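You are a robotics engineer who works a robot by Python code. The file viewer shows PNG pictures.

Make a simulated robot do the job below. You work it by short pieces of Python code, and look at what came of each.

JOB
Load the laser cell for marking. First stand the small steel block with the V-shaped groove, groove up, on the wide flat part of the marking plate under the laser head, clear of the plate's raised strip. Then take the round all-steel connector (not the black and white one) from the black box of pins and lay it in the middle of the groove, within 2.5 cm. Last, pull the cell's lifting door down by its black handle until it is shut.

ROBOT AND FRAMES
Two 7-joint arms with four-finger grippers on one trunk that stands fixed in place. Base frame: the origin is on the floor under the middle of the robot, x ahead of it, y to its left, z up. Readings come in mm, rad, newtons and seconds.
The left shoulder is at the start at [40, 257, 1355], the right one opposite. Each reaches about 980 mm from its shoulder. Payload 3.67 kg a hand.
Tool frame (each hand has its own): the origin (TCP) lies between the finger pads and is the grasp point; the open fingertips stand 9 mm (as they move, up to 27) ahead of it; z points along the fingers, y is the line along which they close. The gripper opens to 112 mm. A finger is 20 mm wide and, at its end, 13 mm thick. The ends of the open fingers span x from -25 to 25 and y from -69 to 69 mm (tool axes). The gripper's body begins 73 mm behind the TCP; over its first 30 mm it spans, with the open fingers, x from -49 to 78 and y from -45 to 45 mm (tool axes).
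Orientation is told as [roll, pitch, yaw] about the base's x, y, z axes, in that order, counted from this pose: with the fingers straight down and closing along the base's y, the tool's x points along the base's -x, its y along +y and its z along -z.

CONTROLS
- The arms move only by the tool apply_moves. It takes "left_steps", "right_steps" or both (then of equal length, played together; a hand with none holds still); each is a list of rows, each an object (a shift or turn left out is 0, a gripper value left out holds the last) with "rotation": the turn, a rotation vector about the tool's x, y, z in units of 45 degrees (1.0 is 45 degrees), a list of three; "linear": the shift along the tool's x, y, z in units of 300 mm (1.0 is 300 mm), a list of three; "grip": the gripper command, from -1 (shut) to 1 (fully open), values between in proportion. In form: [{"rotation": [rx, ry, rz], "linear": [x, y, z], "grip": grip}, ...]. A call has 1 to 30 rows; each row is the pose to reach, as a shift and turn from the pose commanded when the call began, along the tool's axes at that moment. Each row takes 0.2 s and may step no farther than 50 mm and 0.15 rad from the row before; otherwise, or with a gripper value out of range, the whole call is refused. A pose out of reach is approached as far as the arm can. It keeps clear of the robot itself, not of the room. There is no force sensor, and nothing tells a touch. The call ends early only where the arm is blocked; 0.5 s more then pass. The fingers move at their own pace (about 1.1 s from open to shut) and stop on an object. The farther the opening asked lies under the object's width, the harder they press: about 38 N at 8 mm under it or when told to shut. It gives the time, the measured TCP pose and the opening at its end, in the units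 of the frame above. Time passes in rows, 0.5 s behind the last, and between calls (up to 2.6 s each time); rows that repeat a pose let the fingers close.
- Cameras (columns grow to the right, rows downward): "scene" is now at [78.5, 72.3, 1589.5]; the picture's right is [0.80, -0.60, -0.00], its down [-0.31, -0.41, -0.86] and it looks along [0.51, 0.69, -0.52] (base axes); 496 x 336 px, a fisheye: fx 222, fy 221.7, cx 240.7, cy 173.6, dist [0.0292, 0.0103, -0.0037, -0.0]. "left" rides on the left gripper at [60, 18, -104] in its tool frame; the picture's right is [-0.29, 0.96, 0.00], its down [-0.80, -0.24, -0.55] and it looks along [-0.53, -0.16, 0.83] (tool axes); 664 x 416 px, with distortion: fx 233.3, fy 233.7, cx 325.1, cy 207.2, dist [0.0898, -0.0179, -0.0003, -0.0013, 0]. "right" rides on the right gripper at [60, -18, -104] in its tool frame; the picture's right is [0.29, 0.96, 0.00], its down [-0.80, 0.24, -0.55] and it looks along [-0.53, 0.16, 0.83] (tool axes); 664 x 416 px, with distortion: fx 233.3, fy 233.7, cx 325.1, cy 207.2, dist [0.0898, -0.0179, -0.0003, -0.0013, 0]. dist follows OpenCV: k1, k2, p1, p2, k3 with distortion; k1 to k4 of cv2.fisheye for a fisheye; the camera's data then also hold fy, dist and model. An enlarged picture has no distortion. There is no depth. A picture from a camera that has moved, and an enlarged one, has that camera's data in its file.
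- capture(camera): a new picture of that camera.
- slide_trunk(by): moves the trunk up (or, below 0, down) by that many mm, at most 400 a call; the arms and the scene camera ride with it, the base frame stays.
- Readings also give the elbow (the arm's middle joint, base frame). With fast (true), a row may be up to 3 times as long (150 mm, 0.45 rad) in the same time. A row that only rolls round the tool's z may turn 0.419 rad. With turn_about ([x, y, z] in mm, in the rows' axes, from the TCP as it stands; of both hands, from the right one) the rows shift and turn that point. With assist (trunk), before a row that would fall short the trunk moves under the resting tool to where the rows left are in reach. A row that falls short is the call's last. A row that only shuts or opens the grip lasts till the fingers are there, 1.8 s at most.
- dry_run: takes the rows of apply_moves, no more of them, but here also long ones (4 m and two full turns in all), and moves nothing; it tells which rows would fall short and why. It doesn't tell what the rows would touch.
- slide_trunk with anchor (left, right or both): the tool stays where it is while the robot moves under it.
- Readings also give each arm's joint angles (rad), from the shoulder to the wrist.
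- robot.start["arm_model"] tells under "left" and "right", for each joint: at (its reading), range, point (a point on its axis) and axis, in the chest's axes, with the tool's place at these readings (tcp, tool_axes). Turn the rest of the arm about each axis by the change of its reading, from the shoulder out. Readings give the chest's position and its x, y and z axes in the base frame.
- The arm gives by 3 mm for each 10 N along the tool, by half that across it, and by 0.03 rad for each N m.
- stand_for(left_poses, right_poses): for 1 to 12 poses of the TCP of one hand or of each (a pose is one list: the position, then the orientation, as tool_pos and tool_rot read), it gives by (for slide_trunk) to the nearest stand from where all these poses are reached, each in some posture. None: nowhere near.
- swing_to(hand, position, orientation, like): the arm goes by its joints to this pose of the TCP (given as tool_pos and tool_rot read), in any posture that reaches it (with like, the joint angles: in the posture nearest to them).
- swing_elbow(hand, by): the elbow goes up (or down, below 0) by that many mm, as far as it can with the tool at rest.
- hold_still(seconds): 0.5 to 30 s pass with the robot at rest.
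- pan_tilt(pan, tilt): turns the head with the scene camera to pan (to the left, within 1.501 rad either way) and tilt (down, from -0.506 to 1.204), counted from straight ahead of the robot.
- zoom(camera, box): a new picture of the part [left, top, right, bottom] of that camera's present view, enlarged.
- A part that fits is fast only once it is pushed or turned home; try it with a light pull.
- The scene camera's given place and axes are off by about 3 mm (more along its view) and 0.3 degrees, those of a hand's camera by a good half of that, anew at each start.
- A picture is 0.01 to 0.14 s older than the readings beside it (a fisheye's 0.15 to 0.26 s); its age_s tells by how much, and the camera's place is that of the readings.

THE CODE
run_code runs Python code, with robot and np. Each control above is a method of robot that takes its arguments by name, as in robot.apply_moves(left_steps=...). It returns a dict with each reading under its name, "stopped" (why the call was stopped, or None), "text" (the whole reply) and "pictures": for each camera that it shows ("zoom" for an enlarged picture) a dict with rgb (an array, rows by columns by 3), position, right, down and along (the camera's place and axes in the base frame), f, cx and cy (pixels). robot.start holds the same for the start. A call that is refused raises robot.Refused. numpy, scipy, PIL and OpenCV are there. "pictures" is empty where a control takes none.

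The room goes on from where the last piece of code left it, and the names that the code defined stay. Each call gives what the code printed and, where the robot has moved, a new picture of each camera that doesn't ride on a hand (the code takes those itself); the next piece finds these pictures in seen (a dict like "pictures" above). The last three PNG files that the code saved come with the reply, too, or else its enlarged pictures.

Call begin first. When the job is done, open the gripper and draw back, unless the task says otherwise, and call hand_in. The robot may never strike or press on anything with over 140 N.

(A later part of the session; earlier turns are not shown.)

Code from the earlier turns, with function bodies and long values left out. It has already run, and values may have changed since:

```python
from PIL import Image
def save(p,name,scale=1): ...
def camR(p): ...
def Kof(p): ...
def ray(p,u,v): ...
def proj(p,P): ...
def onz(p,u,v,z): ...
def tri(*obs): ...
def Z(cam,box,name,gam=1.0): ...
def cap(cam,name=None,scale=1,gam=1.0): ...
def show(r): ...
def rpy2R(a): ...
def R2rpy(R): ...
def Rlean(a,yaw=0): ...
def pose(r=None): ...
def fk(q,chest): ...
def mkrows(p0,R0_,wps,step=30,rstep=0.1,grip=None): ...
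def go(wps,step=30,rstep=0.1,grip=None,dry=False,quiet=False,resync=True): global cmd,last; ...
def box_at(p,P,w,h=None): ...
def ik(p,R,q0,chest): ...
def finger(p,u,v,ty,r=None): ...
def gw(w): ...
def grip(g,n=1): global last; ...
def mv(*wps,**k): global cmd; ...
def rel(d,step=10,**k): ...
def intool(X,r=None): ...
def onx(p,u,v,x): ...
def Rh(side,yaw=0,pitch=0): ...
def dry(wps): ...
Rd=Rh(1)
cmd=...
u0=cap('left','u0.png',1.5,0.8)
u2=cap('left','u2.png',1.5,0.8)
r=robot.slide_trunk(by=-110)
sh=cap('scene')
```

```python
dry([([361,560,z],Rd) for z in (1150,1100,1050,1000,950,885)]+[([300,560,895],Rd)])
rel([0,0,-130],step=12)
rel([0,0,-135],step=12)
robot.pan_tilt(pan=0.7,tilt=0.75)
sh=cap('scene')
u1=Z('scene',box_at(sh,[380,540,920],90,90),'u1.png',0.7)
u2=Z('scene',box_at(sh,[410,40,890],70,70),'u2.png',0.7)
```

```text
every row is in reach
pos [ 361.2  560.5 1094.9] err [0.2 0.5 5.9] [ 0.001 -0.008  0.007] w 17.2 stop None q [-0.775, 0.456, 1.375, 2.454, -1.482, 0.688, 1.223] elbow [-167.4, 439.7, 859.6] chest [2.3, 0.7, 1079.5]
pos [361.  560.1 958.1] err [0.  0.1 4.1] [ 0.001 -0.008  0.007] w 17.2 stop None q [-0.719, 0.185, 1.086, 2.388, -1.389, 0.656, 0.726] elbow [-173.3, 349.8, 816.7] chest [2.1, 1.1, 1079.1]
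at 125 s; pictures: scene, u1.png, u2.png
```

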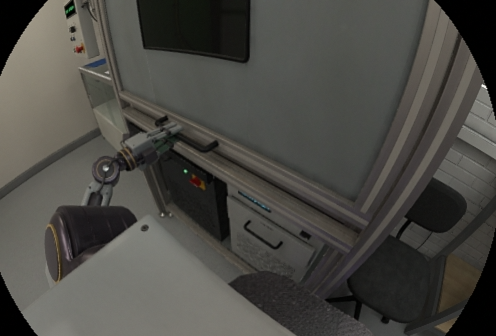

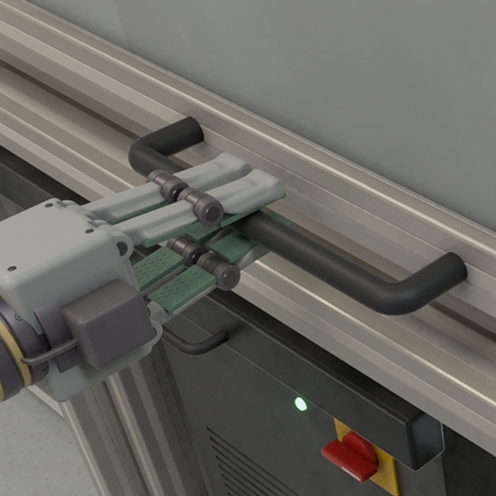

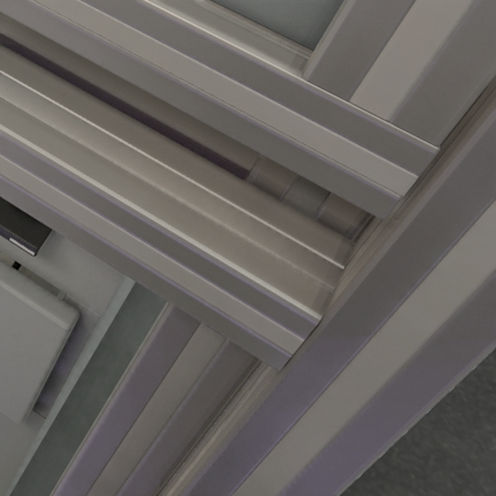

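```python
print(onx(u2,385,222,410),onx(u2,320,317,410),onx(u2,417,175,410))
rel([0,0,-35],step=7)
for i in range(12):
    r=rel([0,0,-4],quiet=True)
    lag=r['left_tool_pos'][2]-cmd[0][2]
    print(cmd[0][2],r['left_tool_pos'],round(lag,1),r['left_tool_rot'],r['left_grip_width'],r['stopped'])
    if lag>9 or r['stopped']: break
sh=cap('scene')
u1=Z('scene',box_at(sh,[380,540,900],90,90),'u1.png',0.7)
u2=Z('scene',box_at(sh,[410,40,890],70,70),'u2.png',0.7)
```

```text
[4.100e+02 6.000e-01 9.383e+02] [410.   -2.2 873.3] [410.    1.8 966. ]
pos [361.2 561.3 924.5] err [0.2 1.3 5.5] [ 0.    -0.005  0.006] w 17.2 stop None q [-0.696, 0.127, 1.031, 2.347, -1.36, 0.67, 0.6] elbow [-168.3, 328.5, 804.3] chest [2.3, 0.8, 1079.1]
915.0 [360.7, 559.4, 919.8] 4.8 [1.576, 0.0, -1.563] 17.2 None
911.0 [360.2, 560.1, 916.2] 5.2 [1.576, 0.0, -1.565] 17.2 None
907.0 [360.6, 560.3, 911.4] 4.4 [1.576, 0.0, -1.565] 17.2 None
903.0 [361.3, 559.4, 909.0] 6.0 [1.576, 0.0, -1.565] 17.2 None
899.0 [362.2, 560.4, 905.9] 6.9 [1.576, 0.0, -1.565] 17.2 None
895.0 [360.3, 560.7, 902.4] 7.4 [1.579, -0.001, -1.563] 17.2 None
891.0 [361.7, 561.6, 900.4] 9.4 [1.579, -0.001, -1.563] 17.2 None
at 131 s; pictures: scene, u1.png, u2.png
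```

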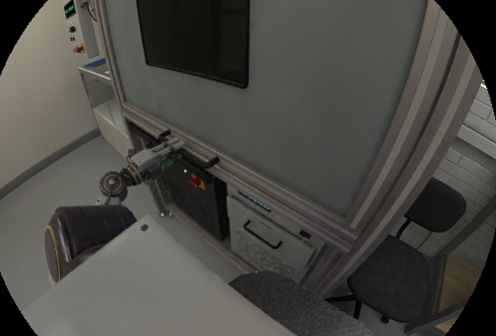

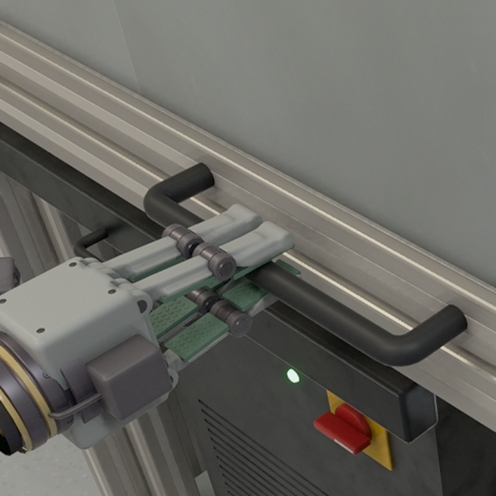

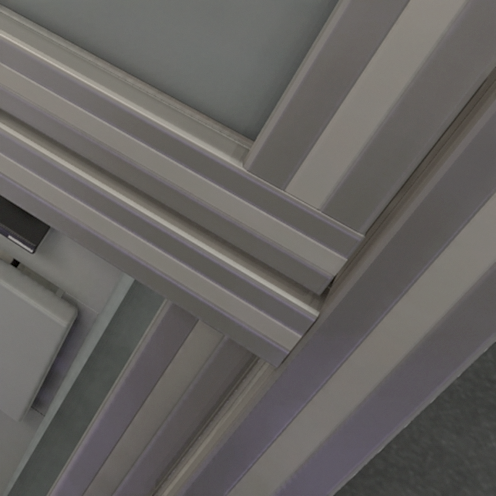

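```python
print(onx(u2,321,296,410),onx(u2,320,317,410),onx(u2,346,258,410))
w0=Z('scene',box_at(sh,[410,15,880],28,28),'w0.png',0.7)
r=rel([0,0,-4])
sh=cap('scene')
w1=Z('scene',box_at(sh,[410,15,880],28,28),'w1.png',0.7)
ll=cap('left','ll.png',1.5,0.8)
```

```text
[410.    0.9 884.4] [410.   -3.1 872.9] [410.    2.1 910.9]
pos [361.7 561.6 900.4] err [ 0.7  1.6 13.4] [ 0.    -0.01   0.009] w 17.2 stop None q [-0.674, 0.089, 0.997, 2.306, -1.332, 0.686, 0.501] elbow [-162.7, 316.5, 796.0] chest [0.3, -0.4, 1080.2]
at 131 s; pictures: scene, w0.png, w1.png, ll.png
```

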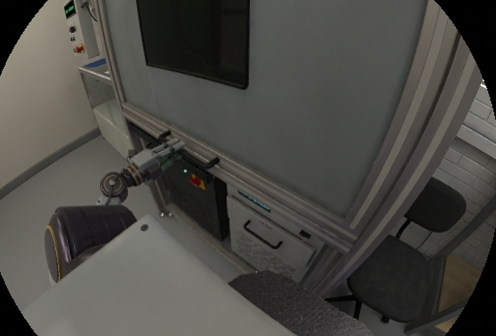

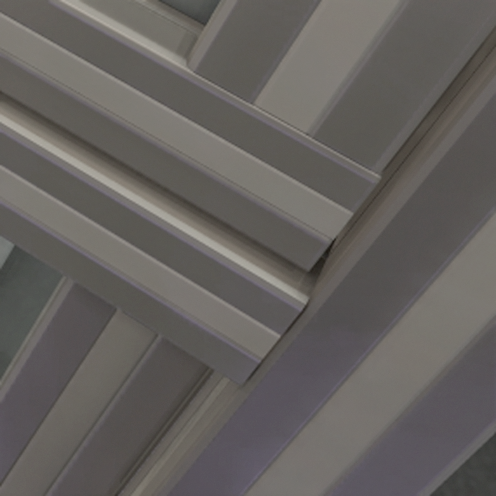

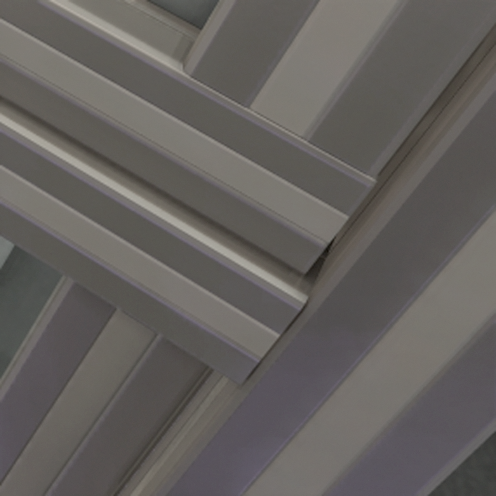

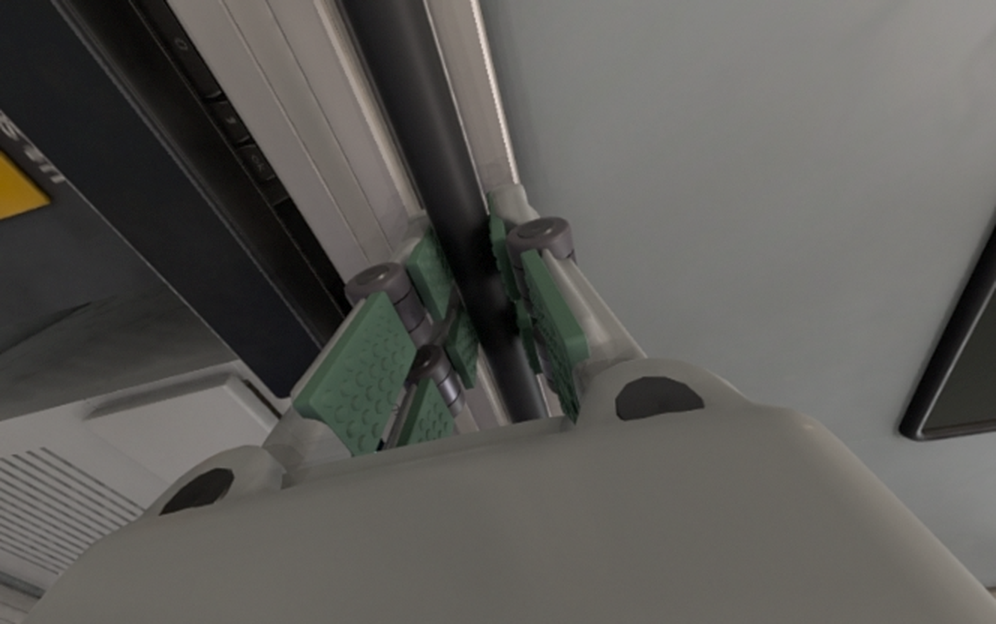

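```python
x0=Z('left',[195,0,295,80],'x0.png',0.8)
print(x0['position'])
for p,uvs in ((w0,[(308,272),(309,303),(381,178)]),(w1,[(304,275),(307,302),(376,182)])):
    print([onx(p,*uv,410) for uv in uvs])
x1=Z('scene',box_at(sh,[410,1060,880],24,24),'x1.png',0.7)
```

```text
[256.2 619.5 917.5]
[array([410. ,   1.3, 883.5]), array([410. ,  -2.8, 873.3]), array([410. ,   1.5, 925.8])]
[array([410. ,   1.1, 881.6]), array([410. ,  -2.8, 873.1]), array([410. ,   1.2, 923.7])]
at 131 s; pictures: x0.png, x1.png
```

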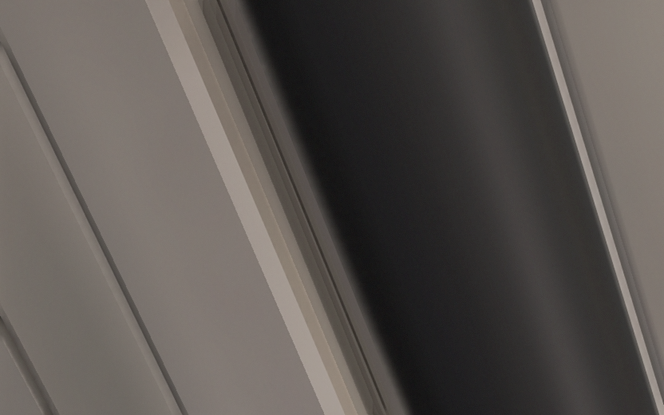

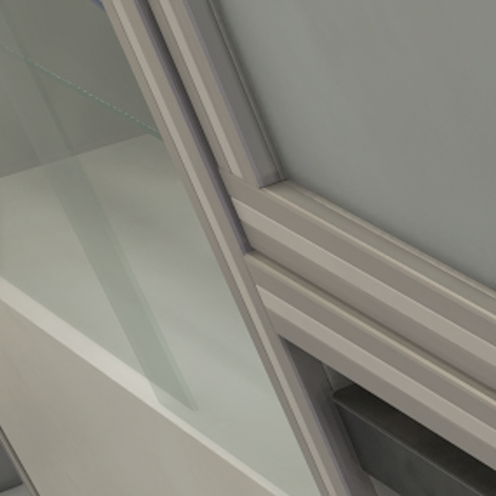

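```python
def seam(name):
    sh=cap('scene'); return Z('scene',box_at(sh,[410,15,880],28,28),name,0.7)
r=robot.hold_still(seconds=2); last=r; show(r)
w2=seam('w2.png')
x0=Z('left',[195,0,295,80],'x0.png',0.8)
```

```text
{'stopped': None, 'time': 133.1, 'left_tool_pos': [361.6, 561.5, 900.4], 'left_tool_rot': [1.585, 0.0, -1.563], 'left_grip_width': 17.2, 'left_joint angles': [-0.672, 0.087, 0.995, 2.306, -1.33, 0.684, 0.499], 'left_elbow': [-162.0, 313.2, 797.1], 'trunk travel left (down, up)': [-200.0, 314.0], 'chest position': [0.3, -0.4, 1080.1]}
at 133 s; pictures: scene, w2.png, x0.png
```

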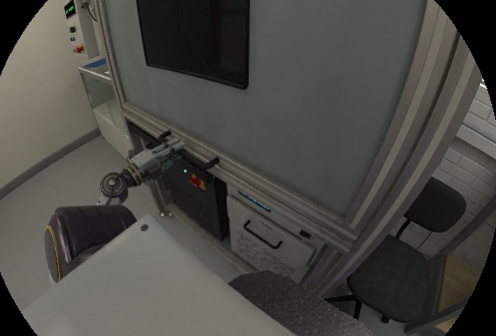

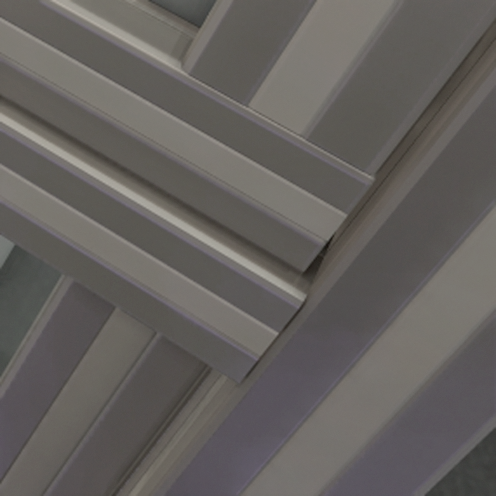

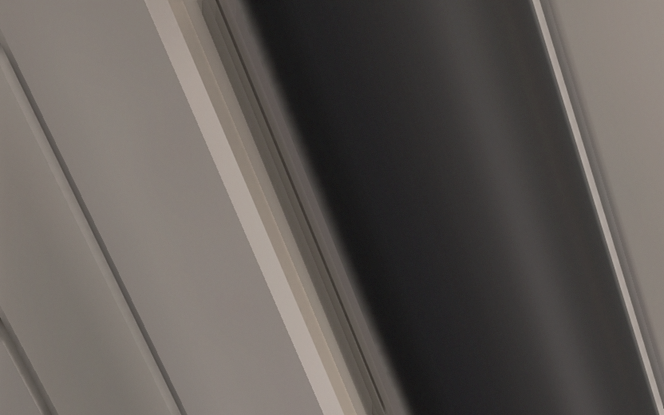

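```python
rel([0,0,10],step=3)
grip(gw(60),2)
w3=seam('w3.png')
rel([-55,0,2],step=12)
rel([0,0,-42],step=12)
y0=cap('left','y0.png',1.5,0.8); print(y0['position'])
y1=Z('left',box_at(y0,[410,625,876],70),'y1.png',0.8)
```

```text
pos [361.6 561.5 900.5] err [0.6 1.5 3.5] [ 0.002 -0.004  0.007] w 17.2 stop None q [-0.681, 0.091, 1.0, 2.314, -1.34, 0.684, 0.515] elbow [-163.7, 315.9, 799.4] chest [2.5, 0.2, 1079.8]
w 59.8 [359.3, 559.1, 898.6] None
pos [304.9 559.7 901.7] err [-1.1 -0.3  2.7] [-0.002 -0.002  0.003] w 59.8 stop None q [-0.735, -0.028, 1.11, 2.346, -1.199, 0.801, 0.415] elbow [-187.1, 275.0, 808.7] chest [1.1, 1.0, 1079.3]
pos [303.1 558.9 858.5] err [-2.9 -1.1  1.5] [-0.001 -0.003  0.005] w 59.8 stop None q [-0.703, -0.082, 1.063, 2.276, -1.18, 0.838, 0.284] elbow [-176.1, 257.8, 803.8] chest [1.2, 1.0, 1079.3]
[199.5 618.4 876.6]
at 138 s; pictures: scene, w3.png, y0.png, y1.png
```

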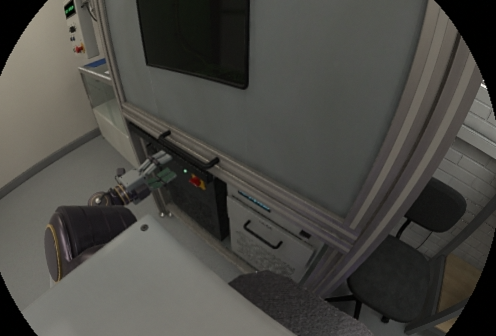

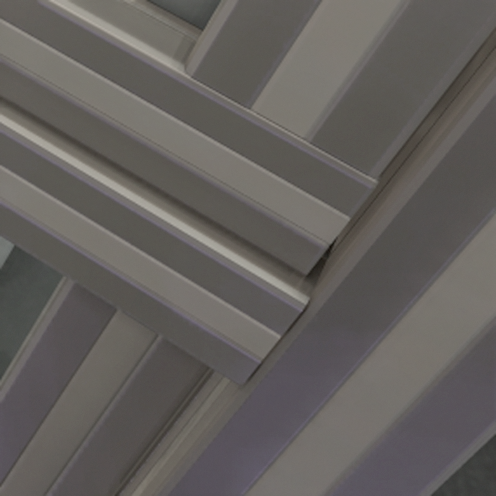

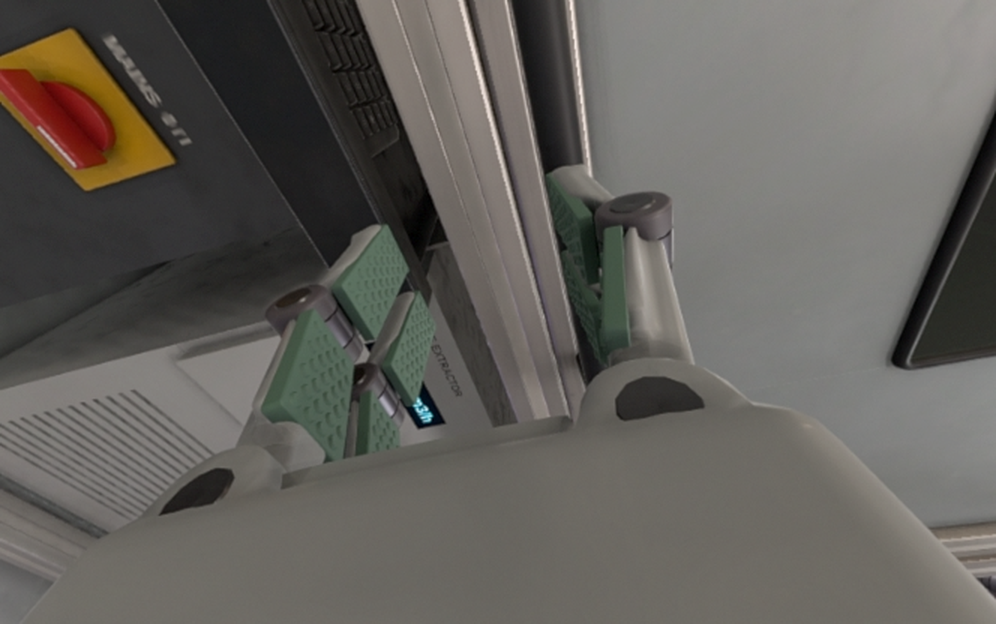

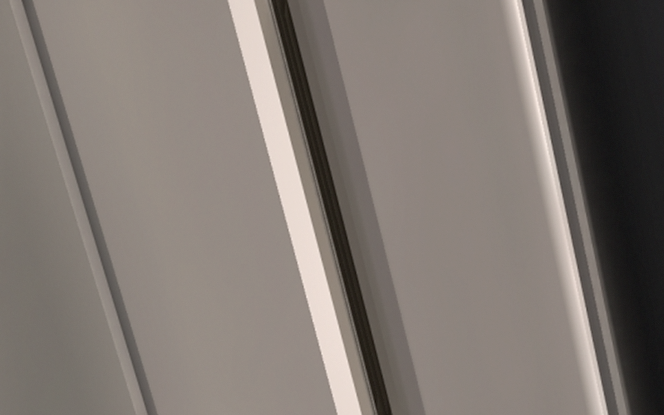

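```python
print([onx(y1,u,208,412) for u in (318,335)])
go([([280,570,1000],Rd),([280,570,1200],Rd)],step=25,grip=1)
robot.hold_still(seconds=2)
robot.pan_tilt(pan=0.7,tilt=0.55)
sh=cap('scene','fin.png',2,0.75)
yl=cap('left')
y2=Z('left',box_at(yl,[810,430,975],90),'y2.png',0.4)
w4=seam('w4.png')
print(last['left_tool_pos'],last['left_grip_width'],last['right_tool_pos'])
```

```text
[array([412. , 625.4, 874.5]), array([412. , 625.1, 875.7])]
pos [ 278.8  568.4 1201.3] err [-1.2 -1.6  1.3] [-0.003 -0.001  0.003] w 112.0 stop None q [-0.824, 0.543, 1.819, 2.4, -1.223, 0.927, 1.347] elbow [-174.4, 465.6, 893.1] chest [1.2, 0.3, 1078.0]
[278.8, 568.4, 1201.3] 112.0 [450.8, -254.9, 1219.1]
at 145 s; pictures: scene, fin.png, y2.png, w4.png
```

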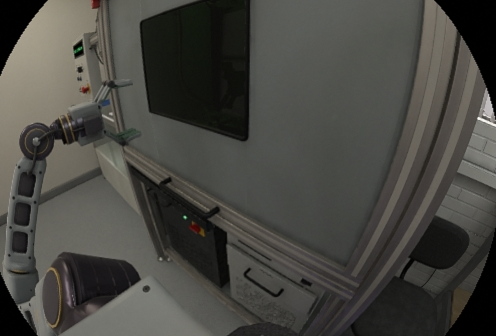

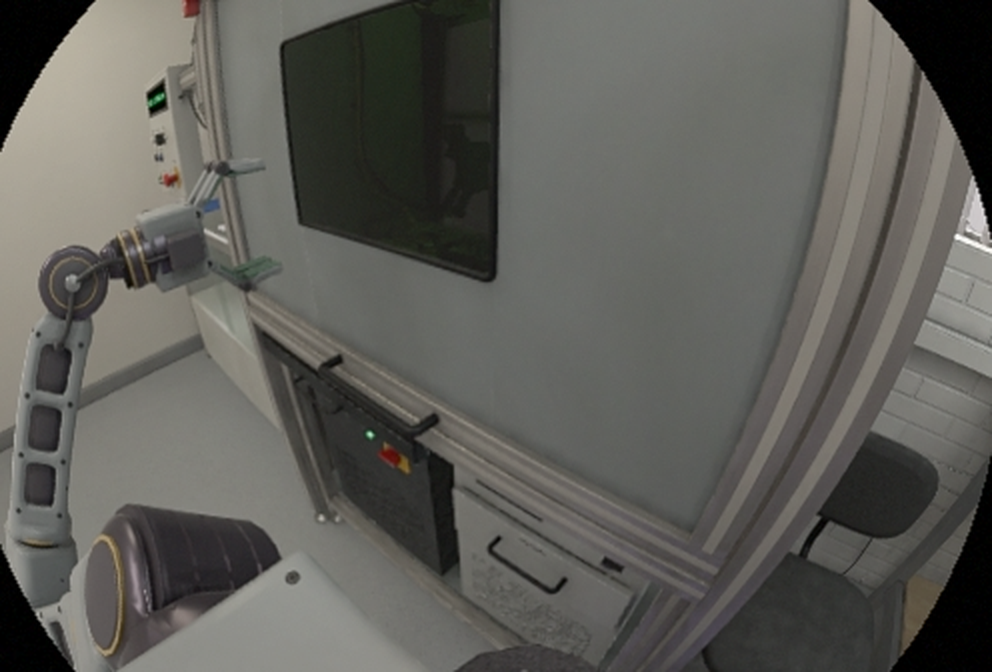

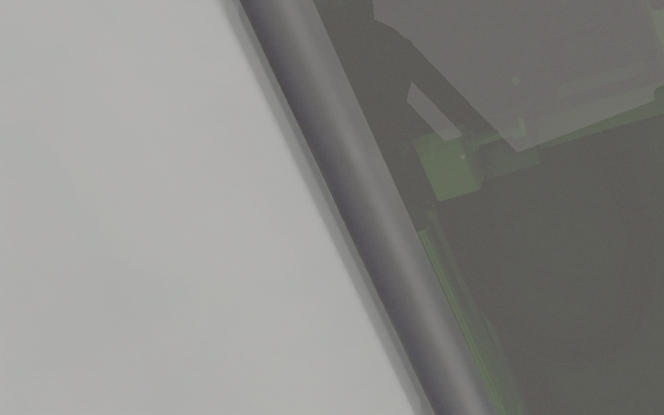

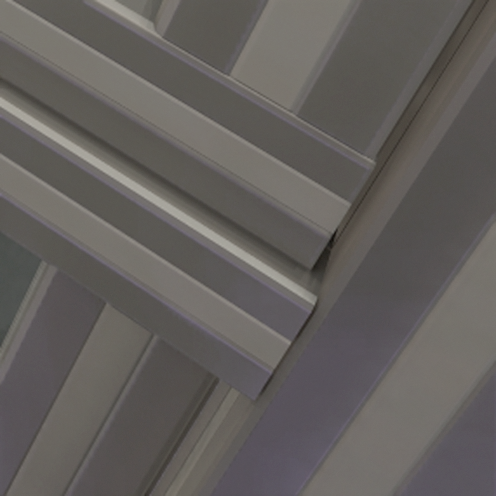

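```python
go([([280,560,1350],Rd)],step=25)
yl=cap('left')
z=robot.zoom(camera='left',box=box_at(yl,[810,430,975],60))['pictures']['zoom']
g=z['rgb'].astype(float); lo_,hi_=np.percentile(g,1),np.percentile(g,99.8)
Image.fromarray(np.clip((g-lo_)/(hi_-lo_)*255,0,255).astype(np.uint8)).save('y3.png')
```

```text
pos [ 278.9  558.4 1351. ] err [-1.1 -1.6  1. ] [-0.003 -0.001  0.003] w 112.0 stop None q [-0.768, 1.021, 2.065, 2.185, -1.367, 1.204, 1.698] elbow [-80.9, 571.3, 974.9] chest [1.4, 1.6, 1077.9]
at 147 s; pictures: scene, y3.png
```

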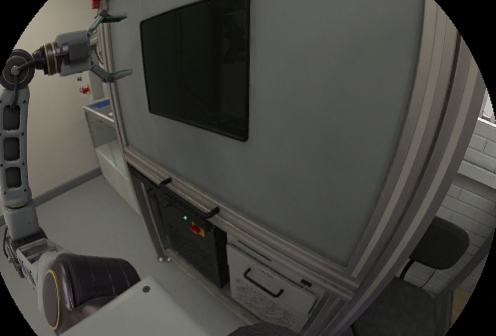

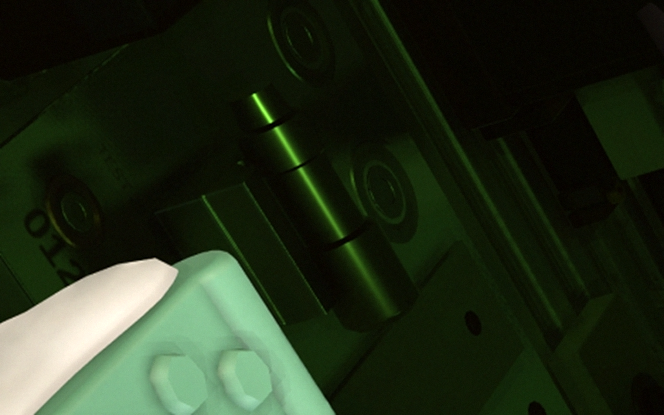

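Request:
hand_in()

```text
Handed in.
```

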